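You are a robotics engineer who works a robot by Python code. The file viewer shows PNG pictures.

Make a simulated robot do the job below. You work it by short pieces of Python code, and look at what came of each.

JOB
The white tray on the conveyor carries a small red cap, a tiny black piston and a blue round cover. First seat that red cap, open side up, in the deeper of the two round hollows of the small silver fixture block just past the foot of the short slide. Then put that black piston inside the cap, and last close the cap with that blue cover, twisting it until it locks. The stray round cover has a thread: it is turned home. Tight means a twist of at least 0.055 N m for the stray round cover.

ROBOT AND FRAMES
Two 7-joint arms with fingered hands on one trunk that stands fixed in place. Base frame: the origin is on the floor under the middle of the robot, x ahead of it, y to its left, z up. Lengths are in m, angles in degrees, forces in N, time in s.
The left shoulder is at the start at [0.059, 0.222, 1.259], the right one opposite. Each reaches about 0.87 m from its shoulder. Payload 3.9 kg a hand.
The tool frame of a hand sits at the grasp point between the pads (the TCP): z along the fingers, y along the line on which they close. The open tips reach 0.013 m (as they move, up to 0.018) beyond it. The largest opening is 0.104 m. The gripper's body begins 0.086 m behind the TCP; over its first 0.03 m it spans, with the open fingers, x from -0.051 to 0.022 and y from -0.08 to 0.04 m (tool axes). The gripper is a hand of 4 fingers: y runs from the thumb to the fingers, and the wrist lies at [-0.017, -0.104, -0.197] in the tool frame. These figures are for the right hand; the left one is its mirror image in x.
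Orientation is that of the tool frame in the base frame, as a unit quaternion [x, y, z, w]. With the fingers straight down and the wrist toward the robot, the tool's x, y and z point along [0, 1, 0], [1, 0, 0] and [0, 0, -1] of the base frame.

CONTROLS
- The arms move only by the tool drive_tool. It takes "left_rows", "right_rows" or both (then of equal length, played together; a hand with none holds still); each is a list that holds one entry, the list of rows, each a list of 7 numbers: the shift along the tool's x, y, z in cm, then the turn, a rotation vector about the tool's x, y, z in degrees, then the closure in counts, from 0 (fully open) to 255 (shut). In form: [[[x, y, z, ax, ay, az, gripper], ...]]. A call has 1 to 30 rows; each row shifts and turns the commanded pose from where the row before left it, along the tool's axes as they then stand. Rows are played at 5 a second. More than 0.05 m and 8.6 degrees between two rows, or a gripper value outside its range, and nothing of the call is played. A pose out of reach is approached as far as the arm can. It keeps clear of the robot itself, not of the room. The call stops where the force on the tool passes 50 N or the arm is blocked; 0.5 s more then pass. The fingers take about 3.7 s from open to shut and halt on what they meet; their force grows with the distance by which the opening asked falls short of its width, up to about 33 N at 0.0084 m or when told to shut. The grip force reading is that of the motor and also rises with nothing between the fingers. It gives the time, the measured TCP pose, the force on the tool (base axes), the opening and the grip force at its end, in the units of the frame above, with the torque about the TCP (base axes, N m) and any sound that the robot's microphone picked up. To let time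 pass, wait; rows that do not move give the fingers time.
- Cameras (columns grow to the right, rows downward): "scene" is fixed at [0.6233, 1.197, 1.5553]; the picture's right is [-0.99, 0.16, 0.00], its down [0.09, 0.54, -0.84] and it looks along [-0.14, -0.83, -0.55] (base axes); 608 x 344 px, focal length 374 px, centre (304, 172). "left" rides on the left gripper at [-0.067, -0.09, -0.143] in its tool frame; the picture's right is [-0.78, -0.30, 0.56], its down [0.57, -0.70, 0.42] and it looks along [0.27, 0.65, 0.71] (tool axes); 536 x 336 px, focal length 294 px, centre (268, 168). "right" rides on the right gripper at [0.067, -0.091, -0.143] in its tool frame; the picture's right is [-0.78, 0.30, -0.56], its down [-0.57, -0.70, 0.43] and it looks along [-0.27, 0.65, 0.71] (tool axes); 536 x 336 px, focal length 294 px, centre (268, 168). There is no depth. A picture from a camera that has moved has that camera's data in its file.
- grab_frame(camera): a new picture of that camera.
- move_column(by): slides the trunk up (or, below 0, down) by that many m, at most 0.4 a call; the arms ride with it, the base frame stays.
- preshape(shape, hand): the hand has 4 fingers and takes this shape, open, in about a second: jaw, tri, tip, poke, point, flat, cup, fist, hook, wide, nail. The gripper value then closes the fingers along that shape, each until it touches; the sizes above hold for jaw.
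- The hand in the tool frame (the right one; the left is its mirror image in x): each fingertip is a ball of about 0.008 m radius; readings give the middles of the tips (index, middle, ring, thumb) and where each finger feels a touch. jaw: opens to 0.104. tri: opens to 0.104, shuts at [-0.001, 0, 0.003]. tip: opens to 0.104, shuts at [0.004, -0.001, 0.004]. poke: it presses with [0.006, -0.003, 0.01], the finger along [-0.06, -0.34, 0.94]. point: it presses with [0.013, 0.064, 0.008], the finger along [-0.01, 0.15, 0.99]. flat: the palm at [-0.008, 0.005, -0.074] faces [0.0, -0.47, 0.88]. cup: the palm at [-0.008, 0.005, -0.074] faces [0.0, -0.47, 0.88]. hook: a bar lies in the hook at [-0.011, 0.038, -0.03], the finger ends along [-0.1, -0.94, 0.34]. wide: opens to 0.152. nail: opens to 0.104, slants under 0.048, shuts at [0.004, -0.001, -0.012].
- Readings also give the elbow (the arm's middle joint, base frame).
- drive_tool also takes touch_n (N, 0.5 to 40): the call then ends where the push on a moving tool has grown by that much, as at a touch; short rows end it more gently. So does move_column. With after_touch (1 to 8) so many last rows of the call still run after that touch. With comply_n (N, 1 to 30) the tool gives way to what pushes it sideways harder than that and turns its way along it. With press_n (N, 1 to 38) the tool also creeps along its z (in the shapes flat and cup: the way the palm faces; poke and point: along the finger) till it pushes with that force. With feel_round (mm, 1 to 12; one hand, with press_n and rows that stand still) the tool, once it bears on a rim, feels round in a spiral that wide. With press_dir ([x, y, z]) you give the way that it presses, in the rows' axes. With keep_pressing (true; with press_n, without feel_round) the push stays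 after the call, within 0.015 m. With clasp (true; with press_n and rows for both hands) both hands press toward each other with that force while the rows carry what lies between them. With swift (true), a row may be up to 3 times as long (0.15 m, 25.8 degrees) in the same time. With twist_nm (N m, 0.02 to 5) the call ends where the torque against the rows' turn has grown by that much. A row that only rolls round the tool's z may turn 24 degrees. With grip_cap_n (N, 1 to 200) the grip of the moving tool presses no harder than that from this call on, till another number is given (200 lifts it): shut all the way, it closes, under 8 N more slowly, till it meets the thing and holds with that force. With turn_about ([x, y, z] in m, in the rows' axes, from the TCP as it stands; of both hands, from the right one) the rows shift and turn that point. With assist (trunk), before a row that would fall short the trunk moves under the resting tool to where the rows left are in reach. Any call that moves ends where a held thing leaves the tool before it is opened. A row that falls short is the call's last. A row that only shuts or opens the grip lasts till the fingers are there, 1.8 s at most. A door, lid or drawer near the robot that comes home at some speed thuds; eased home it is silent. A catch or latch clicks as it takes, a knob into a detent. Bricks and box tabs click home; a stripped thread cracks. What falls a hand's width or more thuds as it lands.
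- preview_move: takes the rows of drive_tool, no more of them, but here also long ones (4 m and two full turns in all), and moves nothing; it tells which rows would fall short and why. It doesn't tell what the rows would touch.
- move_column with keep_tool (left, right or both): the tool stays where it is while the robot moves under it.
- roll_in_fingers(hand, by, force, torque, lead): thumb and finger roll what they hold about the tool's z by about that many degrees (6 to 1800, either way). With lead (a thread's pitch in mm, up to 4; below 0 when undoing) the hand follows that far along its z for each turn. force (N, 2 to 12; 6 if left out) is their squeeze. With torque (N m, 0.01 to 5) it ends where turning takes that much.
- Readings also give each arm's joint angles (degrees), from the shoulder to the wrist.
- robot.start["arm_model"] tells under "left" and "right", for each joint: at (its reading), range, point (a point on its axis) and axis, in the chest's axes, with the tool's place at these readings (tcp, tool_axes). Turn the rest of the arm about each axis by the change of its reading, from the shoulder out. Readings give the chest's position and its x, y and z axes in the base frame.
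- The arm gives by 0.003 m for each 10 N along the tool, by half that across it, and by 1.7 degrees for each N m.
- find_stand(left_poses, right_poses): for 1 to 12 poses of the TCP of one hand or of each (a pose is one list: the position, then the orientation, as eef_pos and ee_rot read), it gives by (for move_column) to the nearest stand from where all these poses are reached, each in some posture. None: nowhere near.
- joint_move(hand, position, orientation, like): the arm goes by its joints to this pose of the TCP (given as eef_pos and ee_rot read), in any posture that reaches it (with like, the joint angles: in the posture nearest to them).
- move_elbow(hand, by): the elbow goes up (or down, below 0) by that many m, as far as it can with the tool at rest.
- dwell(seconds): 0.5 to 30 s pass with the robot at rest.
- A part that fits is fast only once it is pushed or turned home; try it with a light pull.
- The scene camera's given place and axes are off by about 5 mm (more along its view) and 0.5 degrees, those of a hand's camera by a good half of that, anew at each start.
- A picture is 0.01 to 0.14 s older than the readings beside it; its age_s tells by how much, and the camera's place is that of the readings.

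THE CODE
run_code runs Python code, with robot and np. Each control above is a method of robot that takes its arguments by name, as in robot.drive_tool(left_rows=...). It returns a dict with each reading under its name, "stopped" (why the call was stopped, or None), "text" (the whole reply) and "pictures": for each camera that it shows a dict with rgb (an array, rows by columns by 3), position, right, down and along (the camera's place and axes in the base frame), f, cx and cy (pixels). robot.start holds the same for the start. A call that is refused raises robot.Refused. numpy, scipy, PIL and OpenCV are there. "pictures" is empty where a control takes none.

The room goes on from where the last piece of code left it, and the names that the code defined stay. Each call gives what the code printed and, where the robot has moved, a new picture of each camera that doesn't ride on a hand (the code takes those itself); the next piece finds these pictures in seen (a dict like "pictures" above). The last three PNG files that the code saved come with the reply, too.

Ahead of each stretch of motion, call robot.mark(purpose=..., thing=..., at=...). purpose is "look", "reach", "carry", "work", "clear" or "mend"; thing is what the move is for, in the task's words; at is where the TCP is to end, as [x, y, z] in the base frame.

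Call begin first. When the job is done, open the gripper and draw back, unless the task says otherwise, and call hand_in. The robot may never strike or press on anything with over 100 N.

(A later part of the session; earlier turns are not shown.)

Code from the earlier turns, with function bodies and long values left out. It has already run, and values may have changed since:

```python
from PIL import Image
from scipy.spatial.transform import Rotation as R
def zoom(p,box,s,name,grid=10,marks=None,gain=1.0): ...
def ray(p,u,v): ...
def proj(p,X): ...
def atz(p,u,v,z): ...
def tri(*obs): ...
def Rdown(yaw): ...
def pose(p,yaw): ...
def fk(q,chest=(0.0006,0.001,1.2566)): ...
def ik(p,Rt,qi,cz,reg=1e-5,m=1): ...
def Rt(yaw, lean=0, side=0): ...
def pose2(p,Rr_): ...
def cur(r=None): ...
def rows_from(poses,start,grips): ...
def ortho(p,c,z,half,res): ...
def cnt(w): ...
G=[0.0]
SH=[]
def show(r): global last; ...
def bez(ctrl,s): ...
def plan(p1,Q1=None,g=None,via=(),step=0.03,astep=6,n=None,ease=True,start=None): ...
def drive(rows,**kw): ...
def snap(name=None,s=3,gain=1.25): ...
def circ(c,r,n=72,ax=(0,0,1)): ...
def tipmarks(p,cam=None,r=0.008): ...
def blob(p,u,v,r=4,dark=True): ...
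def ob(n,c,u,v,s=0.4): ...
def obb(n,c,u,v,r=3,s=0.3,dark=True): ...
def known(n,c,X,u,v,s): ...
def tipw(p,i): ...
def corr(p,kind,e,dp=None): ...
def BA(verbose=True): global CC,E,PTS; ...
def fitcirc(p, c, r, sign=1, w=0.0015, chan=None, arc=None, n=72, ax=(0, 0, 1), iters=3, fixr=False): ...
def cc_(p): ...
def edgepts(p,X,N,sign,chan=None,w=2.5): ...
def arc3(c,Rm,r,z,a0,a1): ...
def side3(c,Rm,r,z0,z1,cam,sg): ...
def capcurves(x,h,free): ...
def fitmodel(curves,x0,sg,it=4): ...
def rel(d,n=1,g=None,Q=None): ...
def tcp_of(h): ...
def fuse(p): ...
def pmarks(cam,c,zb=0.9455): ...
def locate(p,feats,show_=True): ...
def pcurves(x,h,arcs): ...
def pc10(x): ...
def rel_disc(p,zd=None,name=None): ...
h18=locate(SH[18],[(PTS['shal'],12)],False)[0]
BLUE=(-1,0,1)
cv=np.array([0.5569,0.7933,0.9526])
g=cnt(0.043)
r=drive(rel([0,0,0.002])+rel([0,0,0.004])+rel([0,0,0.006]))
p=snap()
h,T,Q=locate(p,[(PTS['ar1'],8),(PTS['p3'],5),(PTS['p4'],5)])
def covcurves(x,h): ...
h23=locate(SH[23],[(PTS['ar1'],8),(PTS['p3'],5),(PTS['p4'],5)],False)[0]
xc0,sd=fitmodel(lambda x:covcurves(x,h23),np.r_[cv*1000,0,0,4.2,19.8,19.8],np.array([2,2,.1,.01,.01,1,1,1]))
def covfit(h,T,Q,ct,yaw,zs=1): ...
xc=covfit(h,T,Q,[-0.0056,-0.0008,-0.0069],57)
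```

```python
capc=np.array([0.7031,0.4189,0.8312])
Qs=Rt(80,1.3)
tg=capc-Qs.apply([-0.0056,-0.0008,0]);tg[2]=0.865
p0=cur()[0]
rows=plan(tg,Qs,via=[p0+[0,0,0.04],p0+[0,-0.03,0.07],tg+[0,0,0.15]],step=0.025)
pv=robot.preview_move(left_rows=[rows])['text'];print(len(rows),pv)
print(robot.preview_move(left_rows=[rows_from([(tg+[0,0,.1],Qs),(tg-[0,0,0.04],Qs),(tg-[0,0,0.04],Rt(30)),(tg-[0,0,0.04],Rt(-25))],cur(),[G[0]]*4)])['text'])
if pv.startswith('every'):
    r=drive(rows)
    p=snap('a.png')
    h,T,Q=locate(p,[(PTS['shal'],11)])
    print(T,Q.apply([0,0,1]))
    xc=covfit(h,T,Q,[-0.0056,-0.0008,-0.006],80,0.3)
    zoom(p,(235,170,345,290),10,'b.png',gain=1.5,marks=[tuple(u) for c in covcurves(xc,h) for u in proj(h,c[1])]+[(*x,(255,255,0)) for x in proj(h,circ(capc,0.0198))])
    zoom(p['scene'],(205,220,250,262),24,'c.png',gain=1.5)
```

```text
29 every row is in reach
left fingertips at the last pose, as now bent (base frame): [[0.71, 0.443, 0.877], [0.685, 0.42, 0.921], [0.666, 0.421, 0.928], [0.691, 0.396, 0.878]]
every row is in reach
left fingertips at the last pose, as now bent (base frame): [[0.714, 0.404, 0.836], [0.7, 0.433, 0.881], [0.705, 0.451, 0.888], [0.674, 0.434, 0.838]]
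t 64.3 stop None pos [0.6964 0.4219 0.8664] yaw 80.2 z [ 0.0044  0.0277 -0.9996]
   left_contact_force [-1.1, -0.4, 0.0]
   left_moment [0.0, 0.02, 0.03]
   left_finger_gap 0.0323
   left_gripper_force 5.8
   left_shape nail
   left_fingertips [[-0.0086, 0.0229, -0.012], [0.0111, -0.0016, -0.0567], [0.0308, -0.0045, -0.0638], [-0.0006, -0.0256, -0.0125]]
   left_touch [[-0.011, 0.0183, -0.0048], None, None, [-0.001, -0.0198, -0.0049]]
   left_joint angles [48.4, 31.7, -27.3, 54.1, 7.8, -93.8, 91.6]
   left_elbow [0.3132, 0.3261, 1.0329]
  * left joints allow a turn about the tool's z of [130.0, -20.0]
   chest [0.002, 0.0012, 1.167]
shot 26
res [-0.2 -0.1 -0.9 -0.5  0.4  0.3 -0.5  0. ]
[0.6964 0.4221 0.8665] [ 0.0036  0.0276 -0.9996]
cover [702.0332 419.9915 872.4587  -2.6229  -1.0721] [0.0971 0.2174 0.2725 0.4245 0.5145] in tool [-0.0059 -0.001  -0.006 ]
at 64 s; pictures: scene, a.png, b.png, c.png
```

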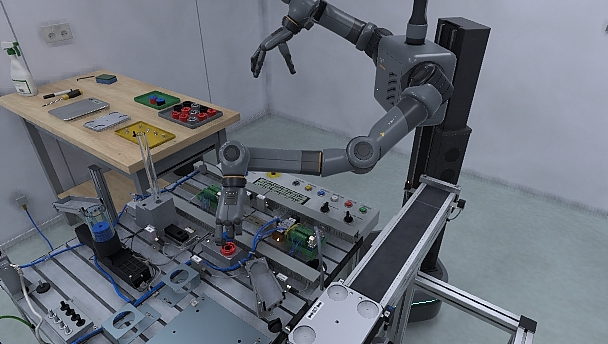

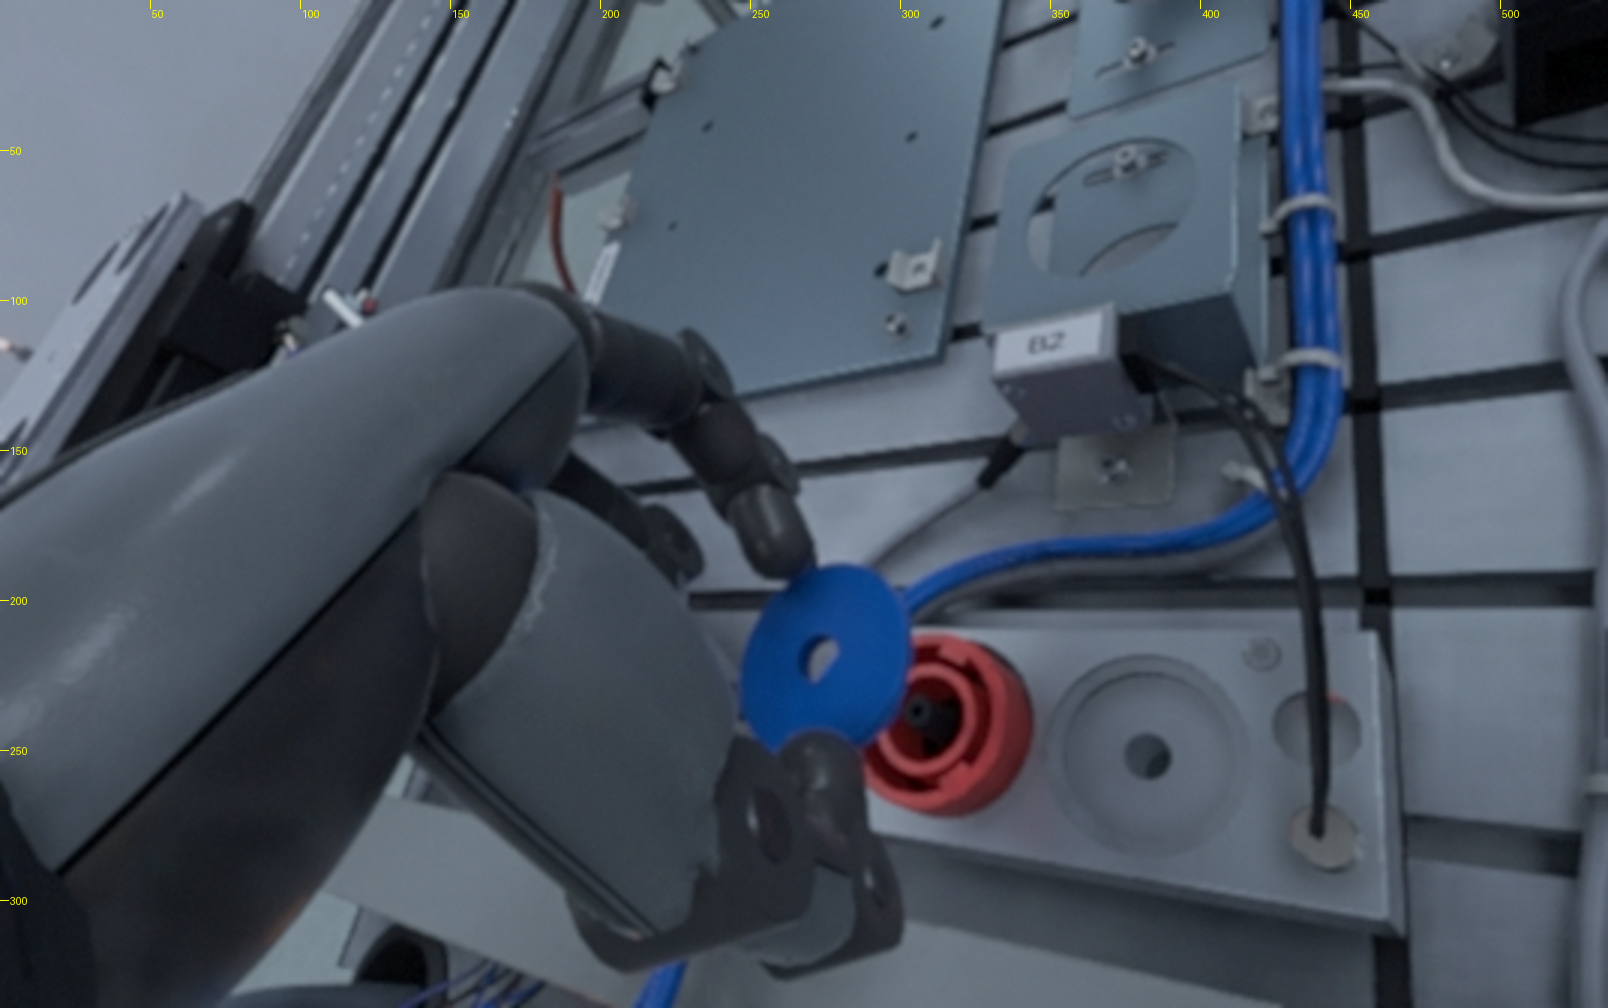

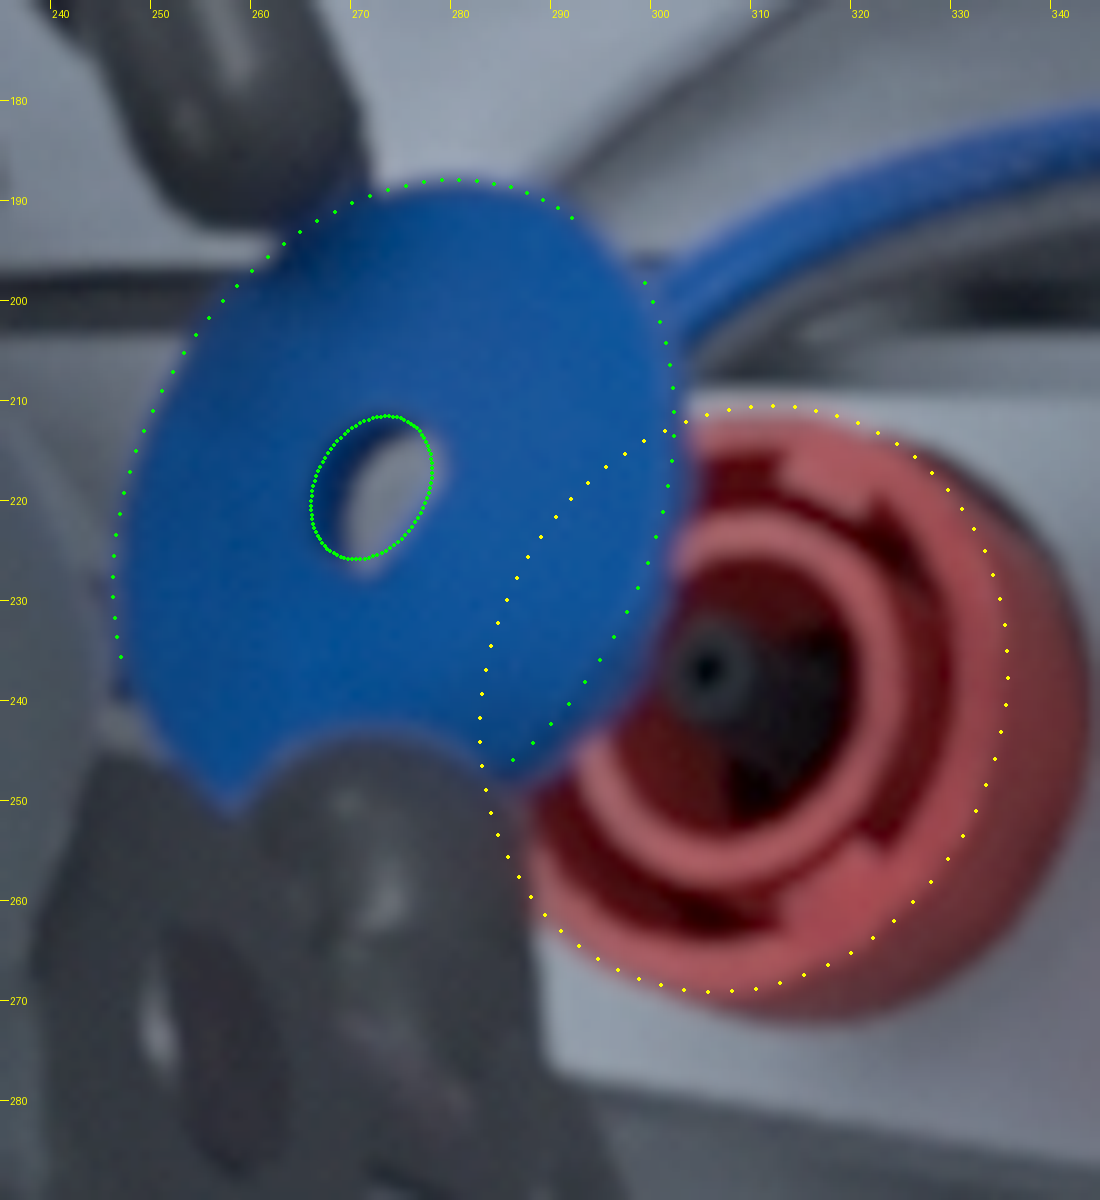

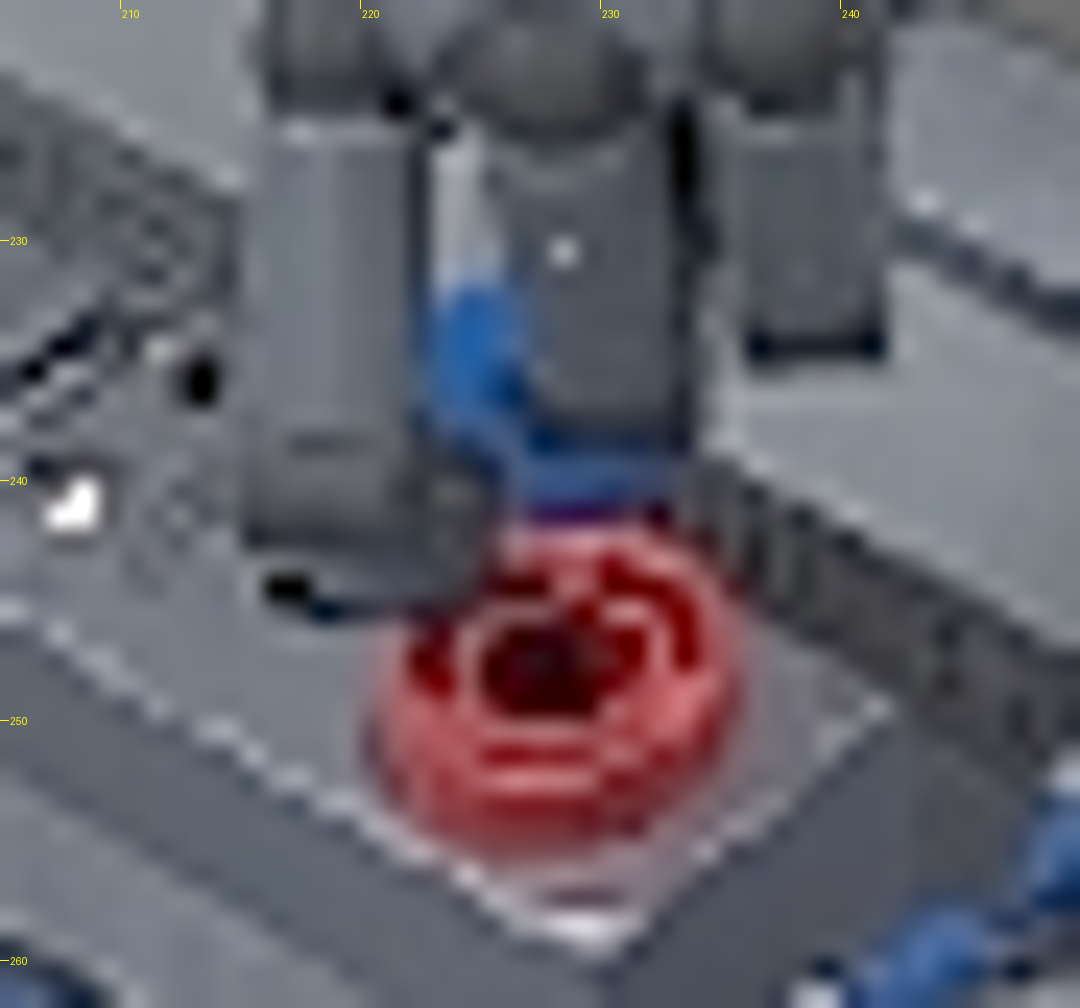

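```python
LUM=(0.299,0.587,0.114)
def cov2(x,h,far,near,hole):
    c=x[:3]/1000;Rm=R.from_rotvec([x[3],x[4],0],degrees=True)*R.from_euler('z',h['yaw']-57,degrees=True);r1,r2,r3=x[5:8]/1000
    return [(h,*arc3(c,Rm,r1,0,*a),1,LUM,1.5) for a in hole]+[(h,*arc3(c,Rm,r2,0,*a),1,LUM,2) for a in far]+[(h,*arc3(c,Rm,r3,0,*a),-1,LUM,1.5) for a in near]
h22=locate(SH[22],[(PTS['ar1'],8),(PTS['p3'],5),(PTS['p4'],5)],False)[0];h22['yaw']=57
h24,T24,Q24=locate(SH[24],[(PTS['ar1'],8),(PTS['p3'],5),(PTS['p4'],5)],False);h24['yaw']=57
A_=dict(far=[(-5,35),(75,150)],near=[(-115,-20)],hole=[(10,170)])
for hh in (h22,h23,h24):
    x_,sd=fitmodel(lambda x:cov2(x,hh,**A_),np.r_[cv*1000,0,0,4.2,19.8,19.8],np.array([2,2,.1,.01,.01,1,1,1]));print(x_,sd)
xr=x_
for hh in (h22,h23,h24):
    x_,sd=fitmodel(lambda x:cov2(x,hh,**A_),xr,np.array([2,2,.3,8,8,.01,.01,.01]));print('chk',x_[:5])
print('in tool at grip',Q24.inv().apply(xr[:3]/1000-T24))
B_=dict(far=[(-5,35),(65,150)],near=[(-115,-30)],hole=[(10,170)])
for zs in (.3,3):
    xc,sd=fitmodel(lambda x:cov2(x,h,**B_),np.r_[xc[:3],0,0,xr[5:]],np.array([2,2,zs,8,8,.01,.01,.01]),it=6);print(xc,sd,Q.inv().apply(xc[:3]/1000-T))
b=(fitcirc(h,PTS['cap2'],0.0098,1,arc=[(-160,50)])[0]+fitcirc(h,PTS['cap2'],0.0126,-1,arc=[(-160,50)])[0])/2;print('bore',b)
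print('rod',tri((h18,240+432/10,180+496/10),(h,235+707/10,170+669/10)))
zoom(SH[24],(235,175,315,260),11,'a.png',gain=1.5,marks=[tuple(u) for c in cov2(xr,h24,**A_) for u in proj(h24,c[1])])
zoom(p,(235,175,315,260),11,'b.png',gain=1.5,marks=[tuple(u) for c in cov2(xc,h,**B_) for u in proj(h,c[1])])
Image.fromarray(np.hstack([np.array(Image.open(n)) for n in ('a.png','b.png')])).save('c.png')
import os;os.remove('a.png');os.remove('b.png')
```

```text
[557.0045 793.4664 952.6004  -0.0005   0.0002   4.334   19.2158  20.3691] [0.0668 0.1774 0.0999 0.01   0.01   0.136  0.1185 0.1554]
[557.0012 793.1186 952.5996  -0.0005   0.0002   4.4962  19.3497  20.1415] [0.0749 0.1714 0.0999 0.01   0.01   0.1255 0.1325 0.1478]
[556.8998 793.1738 952.5997  -0.0004   0.0001   4.3897  19.249   20.223 ] [0.0697 0.1785 0.0999 0.01   0.01   0.1324 0.1304 0.1548]
chk [557.0809 793.1578 952.8824  -0.4605   1.2318]
chk [557.0157 792.8808 953.0411  -0.6184   0.704 ]
chk [556.9358 792.9649 952.8528  -0.4982   0.6898]
in tool at grip [-0.0056 -0.0009 -0.0069]
[702.252  419.6845 872.8295  -2.4006  -0.909    4.3886  19.2506  20.2234] [0.166  0.4004 0.5132 0.5164 0.6158 0.01   0.0102 0.01  ] [-0.0062 -0.0012 -0.0064]
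[703.1652 417.3541 875.8432  -4.3526  -0.5935   4.3878  19.2496  20.2232] [0.2726 0.714  0.9182 0.6413 0.5579 0.0102 0.01   0.01  ] [-0.0075 -0.0033 -0.0095]
bore [0.7025 0.4194 0.8298]
rod (array([0.7036, 0.4183, 0.835 ]), [array([-0.8 , -0.06]), array([0.64, 0.43])])
at 64 s; pictures: c.png
```

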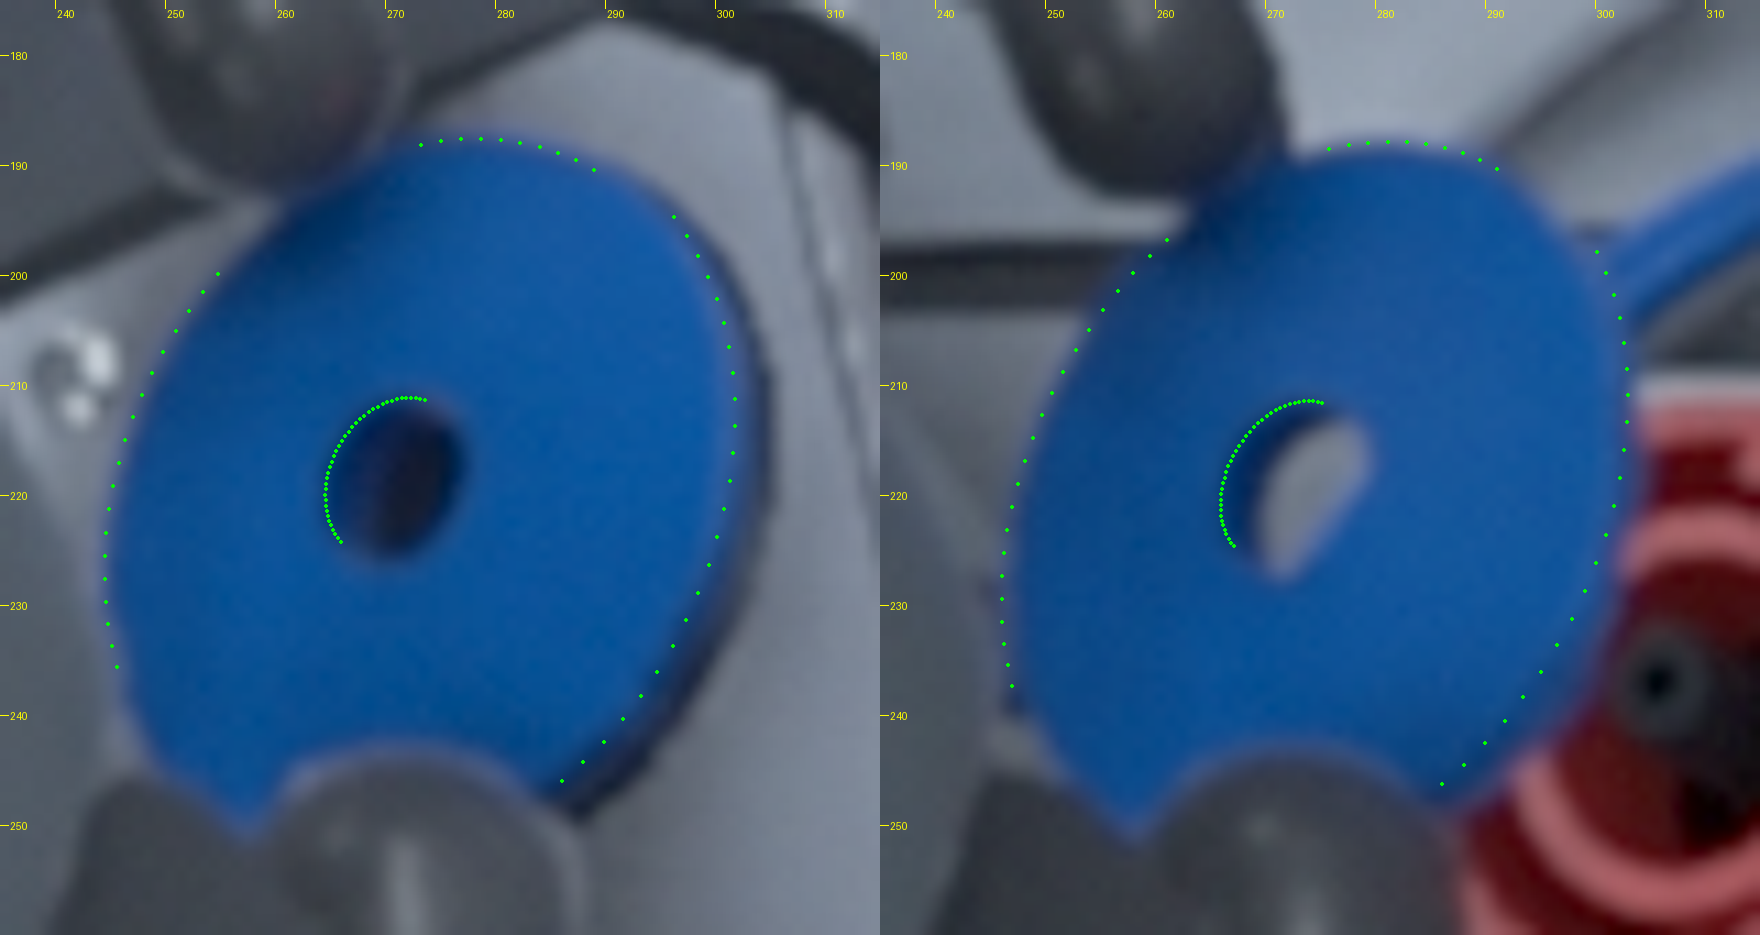

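```python
capc=np.array([0.7026,0.4193,0.8312]);ct=np.array([-0.006,-0.001,-0.0062])
Qs=Rt(80,2.0)
tg=capc-Qs.apply(ct);tg[2]=0.837
r=drive(plan(tg,Qs,step=0.011,start=(T,Q)))
p=snap()
def look_fix(p,yaw,name='b.png',fit=True):
    h,T,Q=locate(p,[(PTS['shal'],13)],False);h['yaw']=yaw
    print('T',T,Q.apply([0,0,1]))
    m=[(*x,(255,255,0)) for x in proj(h,circ(capc,0.0198,36))]
    x=None
    if fit:
        x,sd=fitmodel(lambda x:cov2(x,h,**B_),np.r_[(T+Q.apply(ct))*1000,0,0,xr[5:]],np.array([2,2,.3,8,8,.01,.01,.01]),it=6);print('cover',x[:5],Q.inv().apply(x[:3]/1000-T))
        m+=[tuple(u) for c in cov2(x,h,**B_) for u in proj(h,c[1])[::2]]
    zoom(p,(230,165,335,280),10,name,gain=1.5,marks=m)
    zoom(p['scene'],(205,225,250,267),24,'c.png',gain=1.5)
    return h,T,Q,x
h,T,Q,xc=look_fix(p,80)
```

```text
t 65.7 stop None pos [0.6993 0.4221 0.8357] yaw 79.7 z [ 0.0132  0.0349 -0.9993]
   left_contact_force [-0.4, -0.5, 0.3]
   left_moment [0.01, -0.01, -0.02]
   left_finger_gap 0.0323
   left_gripper_force 6.0
   left_shape nail
   left_fingertips [[-0.0086, 0.0229, -0.012], [0.0111, -0.0016, -0.0567], [0.0308, -0.0045, -0.0638], [-0.0006, -0.0256, -0.0125]]
   left_touch [[-0.0112, 0.0179, -0.0055], None, None, [-0.0001, -0.0208, -0.0052]]
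   left_joint angles [47.4, 30.2, -28.6, 50.7, 6.8, -89.4, 93.3]
   left_elbow [0.312, 0.3214, 1.0223]
  * left joints allow a turn about the tool's z of [130.0, -20.0]
   chest [0.0021, 0.0012, 1.167]
shot 27
T [0.6982 0.4225 0.836 ] [ 0.0124  0.0357 -0.9993]
cover [703.7135 419.819  842.2528  -1.0852  -1.9157] [-0.0059 -0.0014 -0.0063]
at 66 s; pictures: scene, b.png, c.png
```

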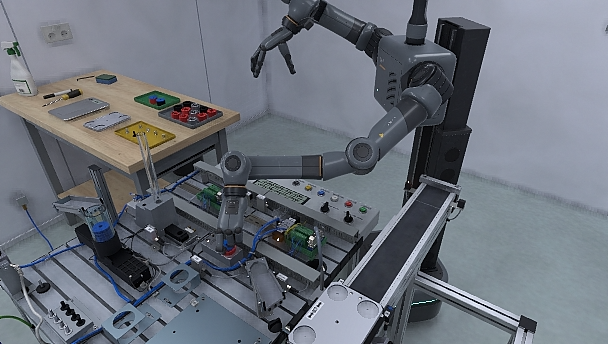

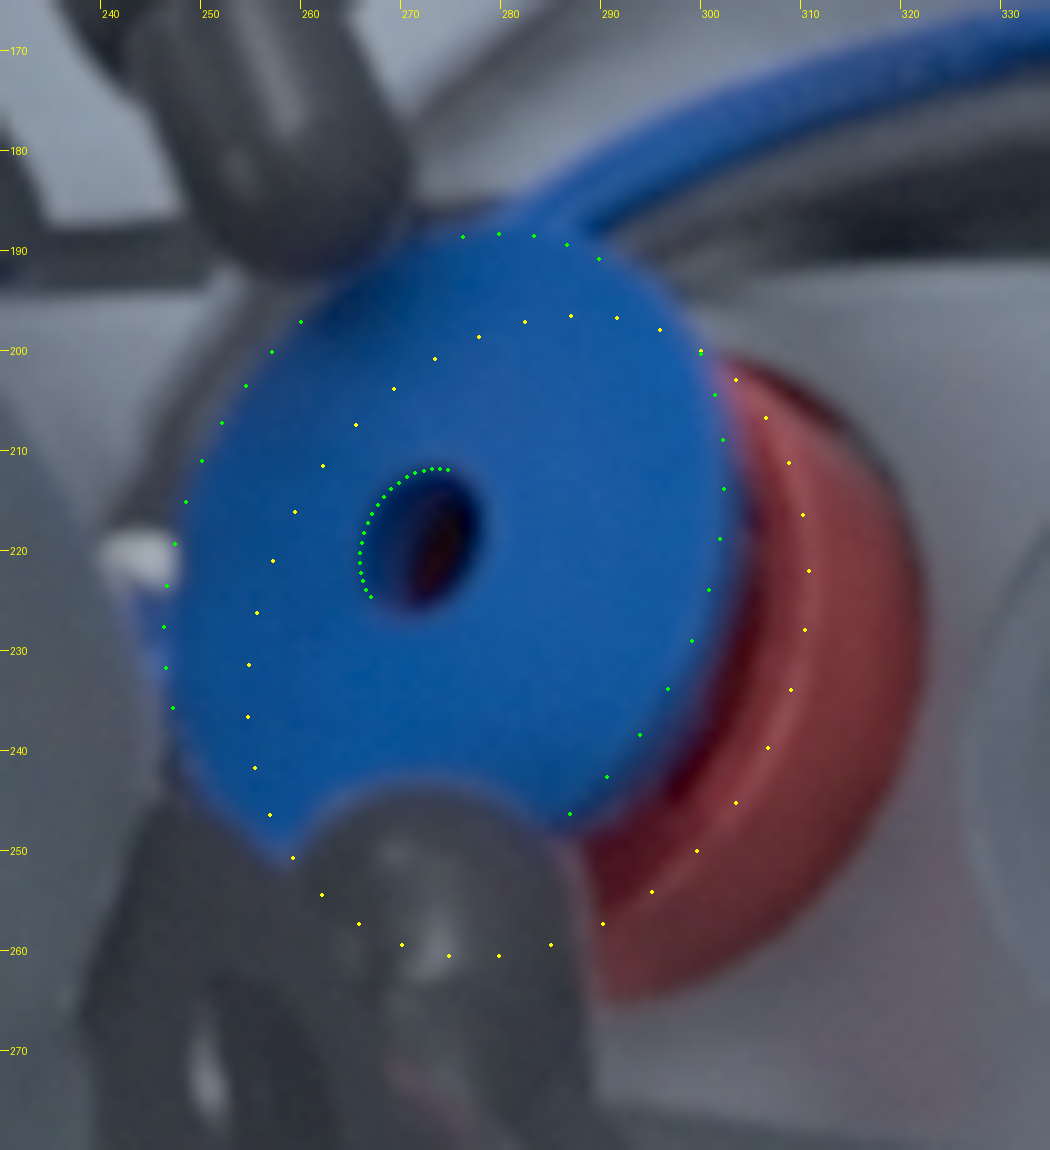

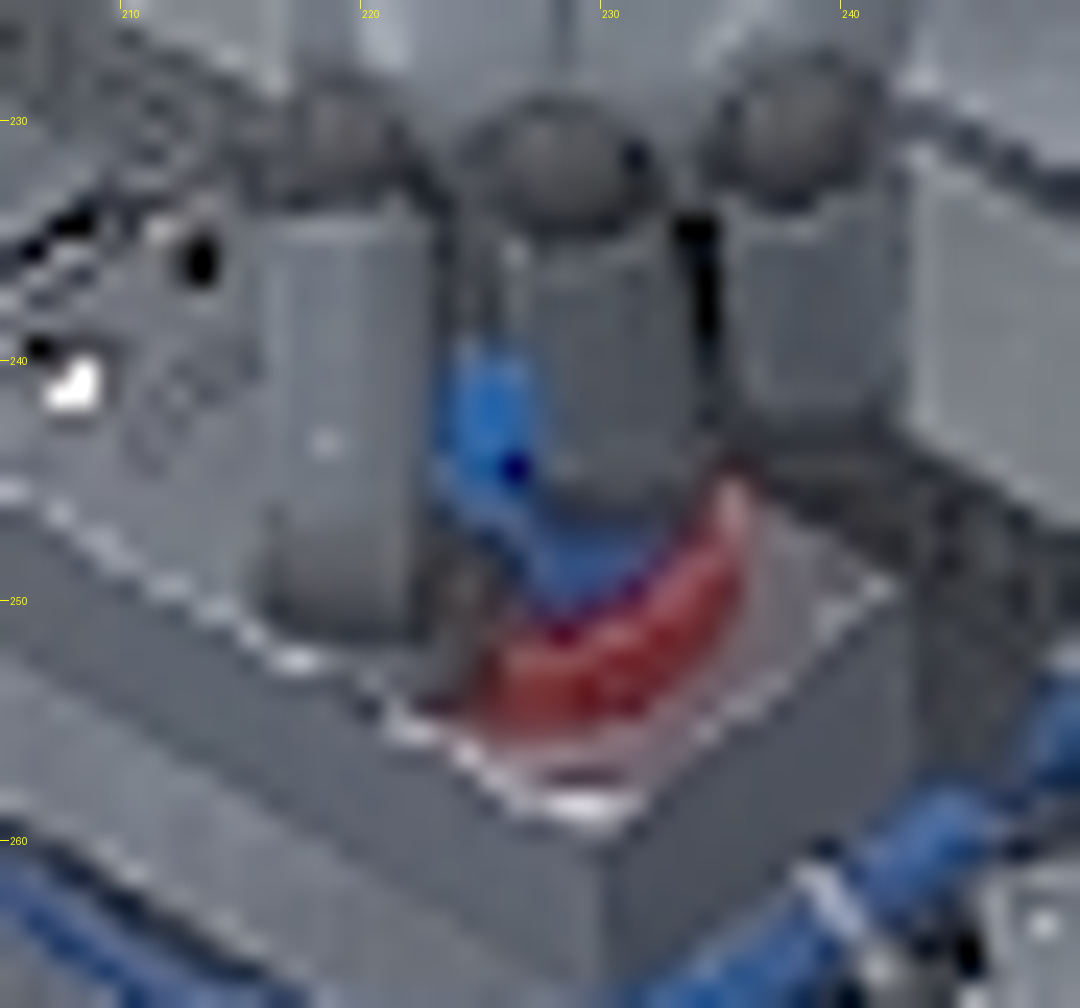

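```python
Q1=R.from_rotvec([0.2,0.7,0],degrees=True)*Q
T1=T+Q.apply(ct)-Q1.apply(ct)+[-0.0007,-0.0008,-0.0005]
rows=rows_from([(T1,Q1)],(T,Q),[G[0]])+rel([0,0,-0.0125],9,Q=Q1)
r=drive(rows,touch_n=2.5)
p=snap()
h,T,Q,xc=look_fix(p,80)
```

```text
t 67.2 stop stopped in row 5 (left hand): the force on the tool changed by as much as was asked; the commanded pose now lies on the row's line, as far along as the tool got pos [0.6964 0.4203 0.8331] yaw 79.7 z [-0.0027  0.0364 -0.9993]
   left_contact_force [0.3, -1.0, 1.0]
   left_moment [-0.04, 0.0, 0.0]
   left_finger_gap 0.0328
   left_gripper_force 5.7
   left_shape nail
   left_fingertips [[-0.0086, 0.0229, -0.012], [0.0111, -0.0016, -0.0567], [0.0308, -0.0045, -0.0638], [-0.0006, -0.0256, -0.0125]]
   left_touch [[-0.0107, 0.0186, -0.0057], None, None, [-0.0013, -0.0198, -0.0054]]
   left_joint angles [48.0, 29.8, -28.9, 49.6, 6.9, -89.7, 92.9]
   left_elbow [0.315, 0.3225, 1.0265]
  * left joints allow a turn about the tool's z of [130.0, -20.0]
  * stopped in row 5 (left hand) the force on the tool changed by as much as was asked; the commanded pose now lies on the row's line, as far along as the tool got
   chest [0.0018, 0.0012, 1.167]
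shot 28
T [0.6967 0.4218 0.8334] [-0.0051  0.0382 -0.9993]
cover [702.4807 419.4313 839.4611   0.1302   0.7817] [-0.006  -0.0011 -0.0062]
at 67 s; pictures: scene, b.png, c.png
```

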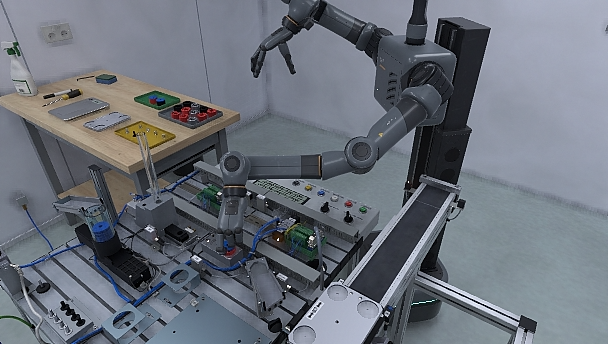

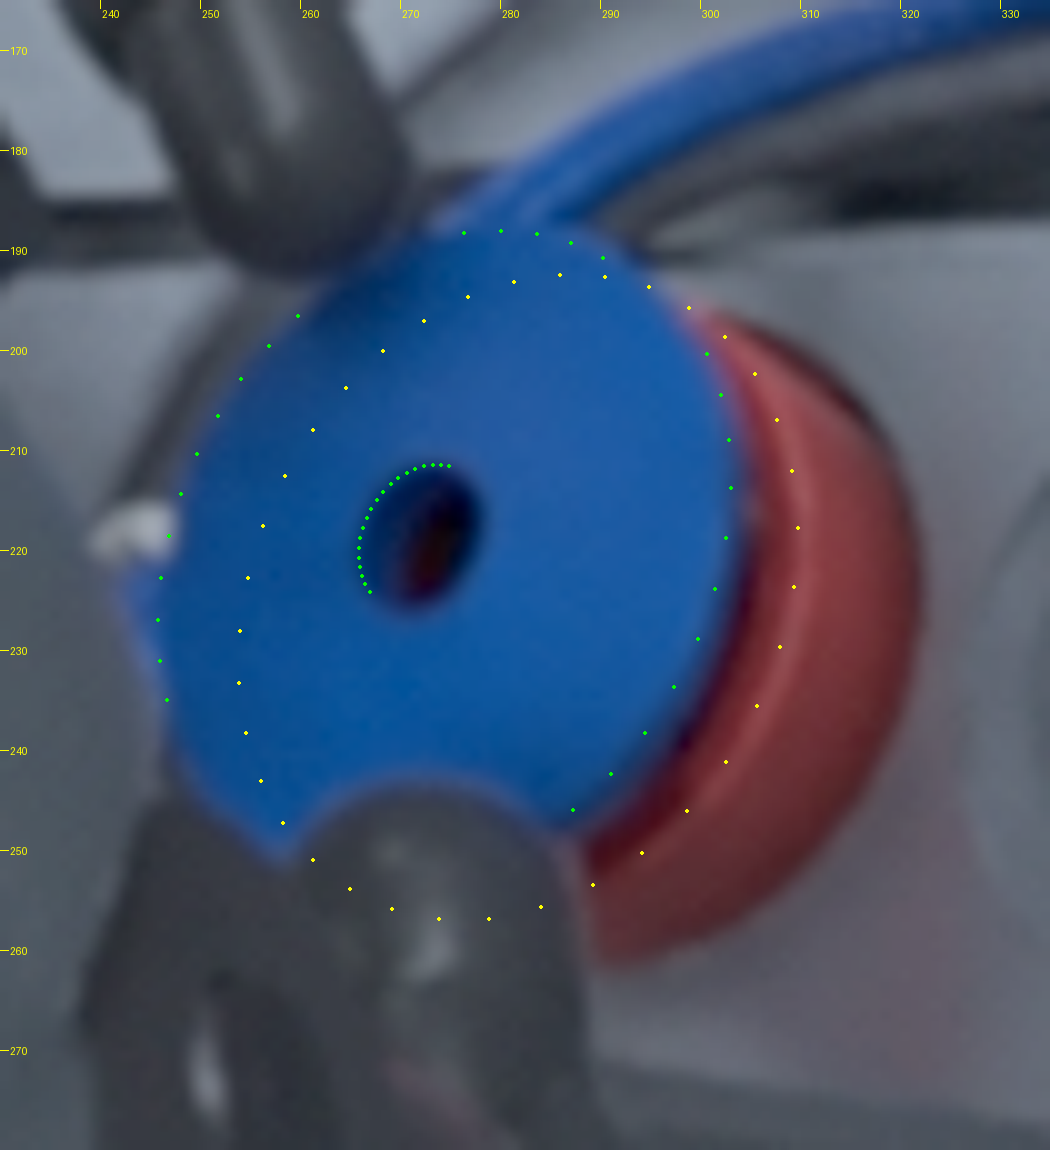

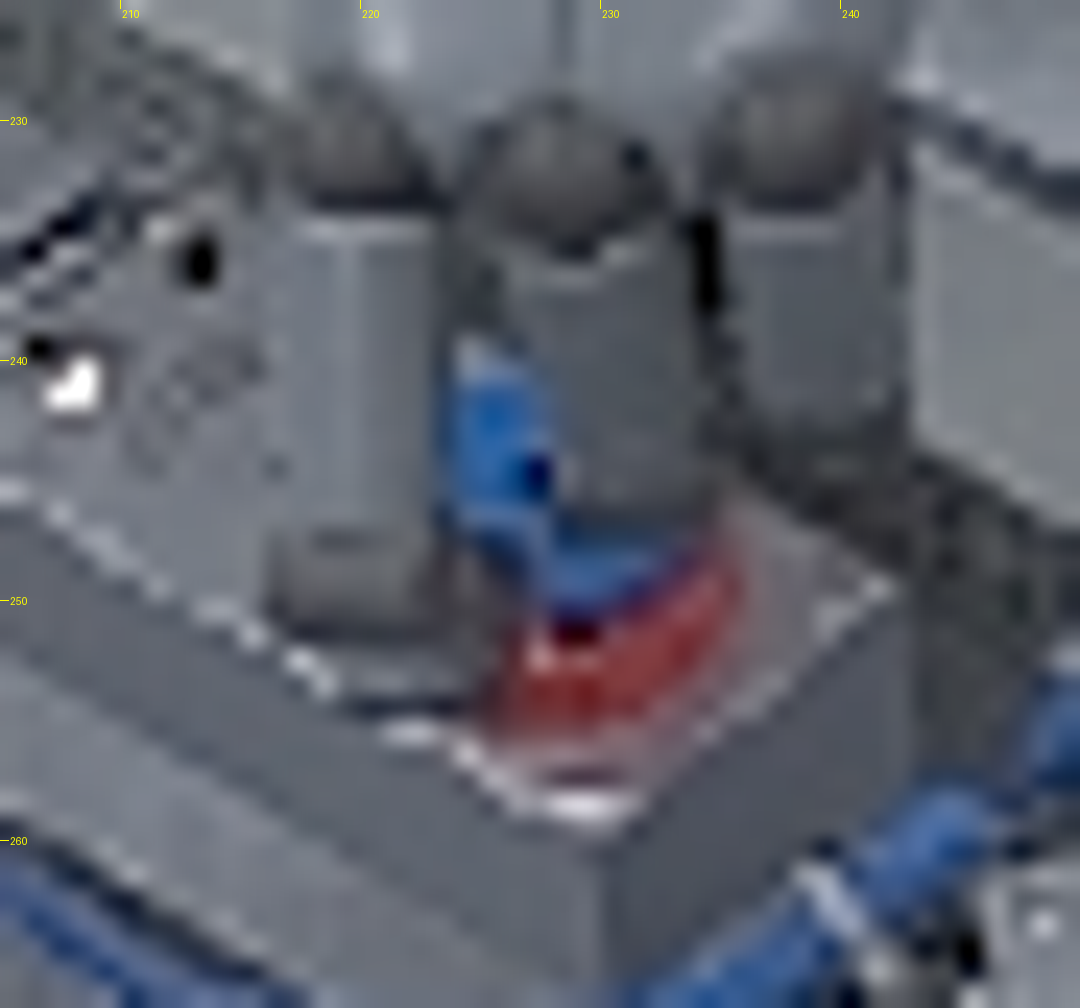

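```python
robot.mark(purpose='work',thing='blue round cover',at=[0.702,0.425,0.828])
ax=Q.inv().apply([0,0,-1]);print(ax)
rows=[[0,0,0,*map(float,ax*4),G[0]] for _ in range(10)]
rows[0][:3]=map(float,Q.inv().apply([0.0005,-0.0004,0])*100)
r=drive(rows,turn_about=list(map(float,ct)),press_n=3,twist_nm=0.08)
p=snap()
def yaw_of(Q): M=Q.as_matrix();return np.degrees(np.arctan2(M[1,1],M[0,1]))
h,T,Q,xc=look_fix(p,yaw_of(cur()[1]))
```

```text
[-0.0119 -0.0367  0.9993]
t 69.7 stop None pos [0.7002 0.4223 0.8325] yaw 39.4 z [ 0.0261  0.0319 -0.9991]
   left_contact_force [0.2, 0.5, 2.9]
   left_moment [-0.03, -0.01, 0.03]
   left_finger_gap 0.0333
   left_gripper_force 5.8
   left_shape nail
   left_fingertips [[-0.0086, 0.0229, -0.012], [0.0111, -0.0016, -0.0567], [0.0308, -0.0045, -0.0638], [0.0, -0.0263, -0.0135]]
   left_touch [[-0.0104, 0.0181, -0.0045], None, None, [0.0004, -0.0207, -0.0062]]
   left_joint angles [34.5, 40.8, -25.9, 71.0, 16.0, -70.1, 60.6]
   left_elbow [0.2575, 0.3817, 1.004]
  * left joints allow a turn about the tool's z of [90.0, -60.0]
   chest [0.0016, 0.0012, 1.167]
shot 29
T [0.7002 0.4236 0.8334] [ 0.0257  0.033  -0.9991]
cover [702.9219 418.6038 839.4552  -0.3968  -0.3303] [-0.0055 -0.0008 -0.0062]
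at 70 s; pictures: scene, b.png, c.png
```

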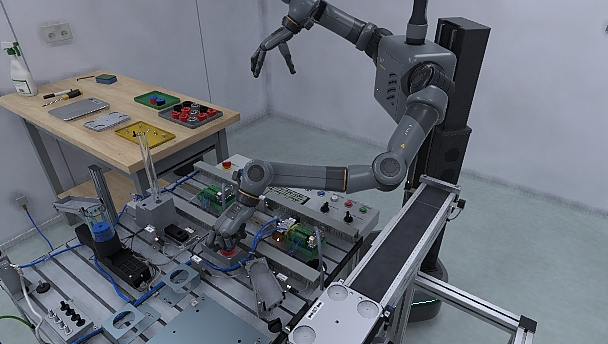

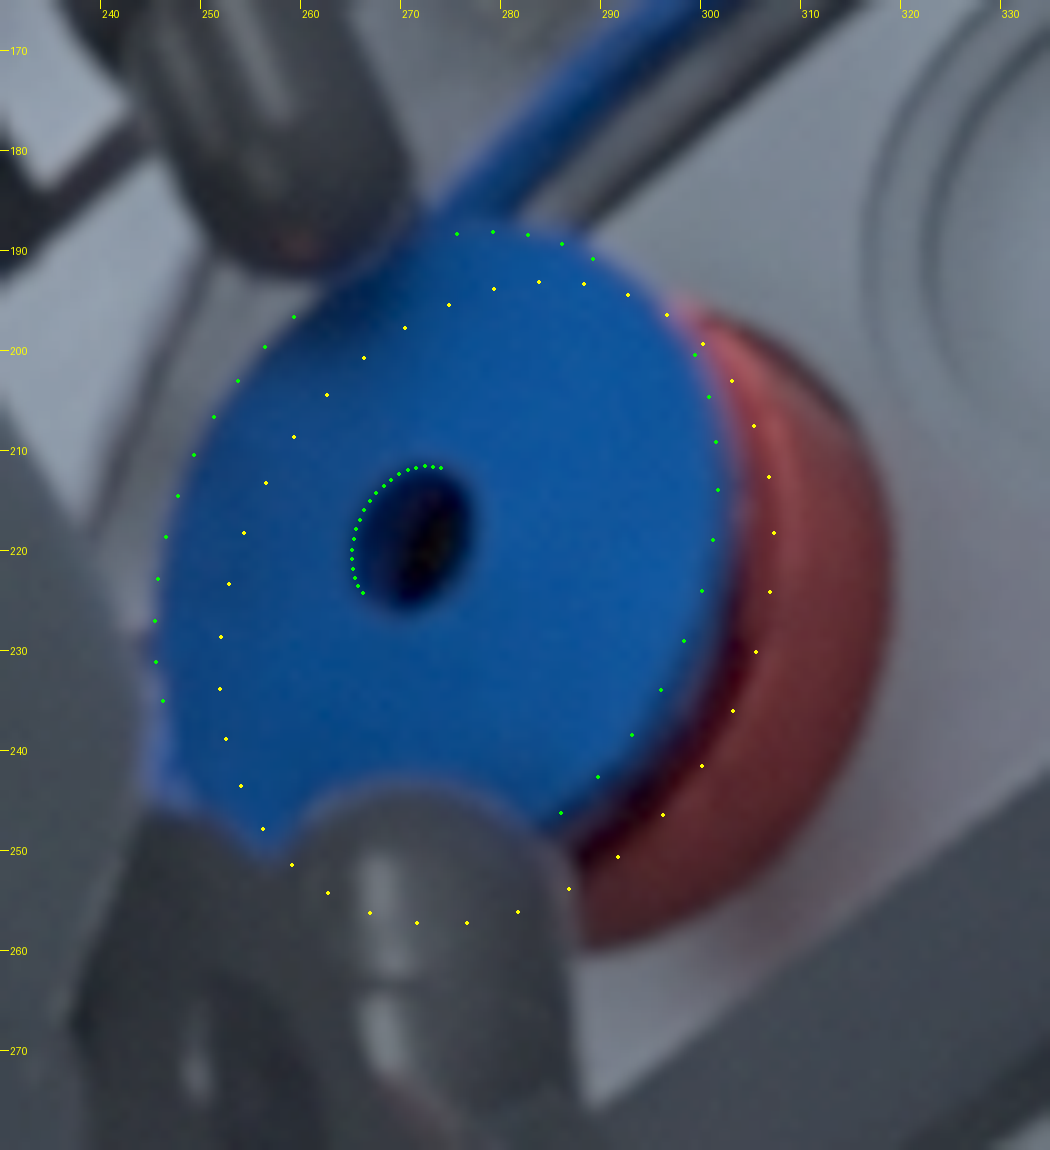

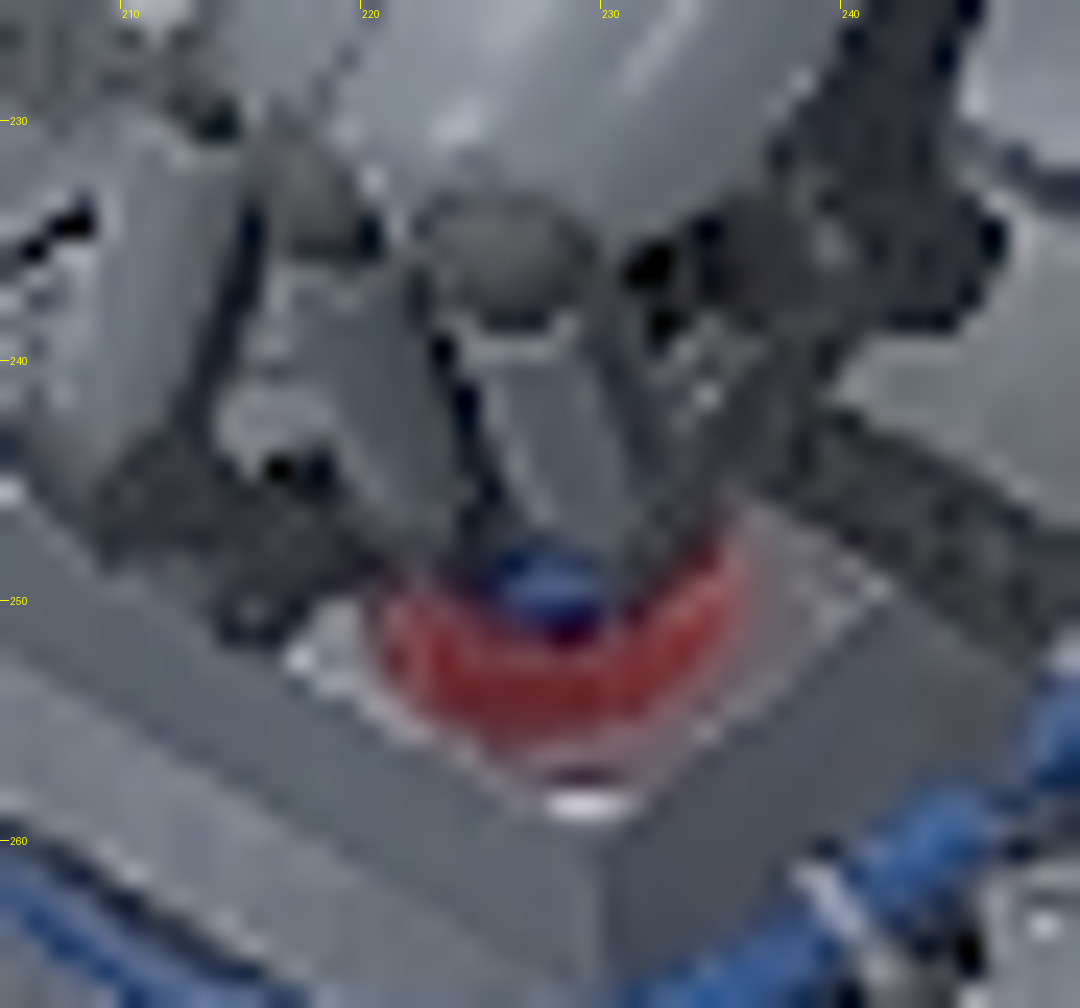

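```python
def orth(p,z=0.8312,g=0.5,half=0.028,res=0.0001):
    h_,T_,Q_=locate(p,[(PTS['shal'],13)],False)
    im=ortho(h_,capc,z,half,res).astype(float);return (255*(im.clip(0,255)/255)**g).astype(np.uint8)
a=np.vstack([np.hstack([orth(SH[26]),orth(SH[27])]),np.hstack([orth(SH[28]),orth(SH[29])])])
Image.fromarray(a).save('a.png')
Image.fromarray(np.clip((a[...,0].astype(float)-60)*2,0,255).astype(np.uint8)).save('b.png')
zoom(robot.grab_frame(camera='right')['pictures']['right'],(0,220,180,320),6,'c.png')
```

```text
at 70 s; pictures: a.png, b.png, c.png
```

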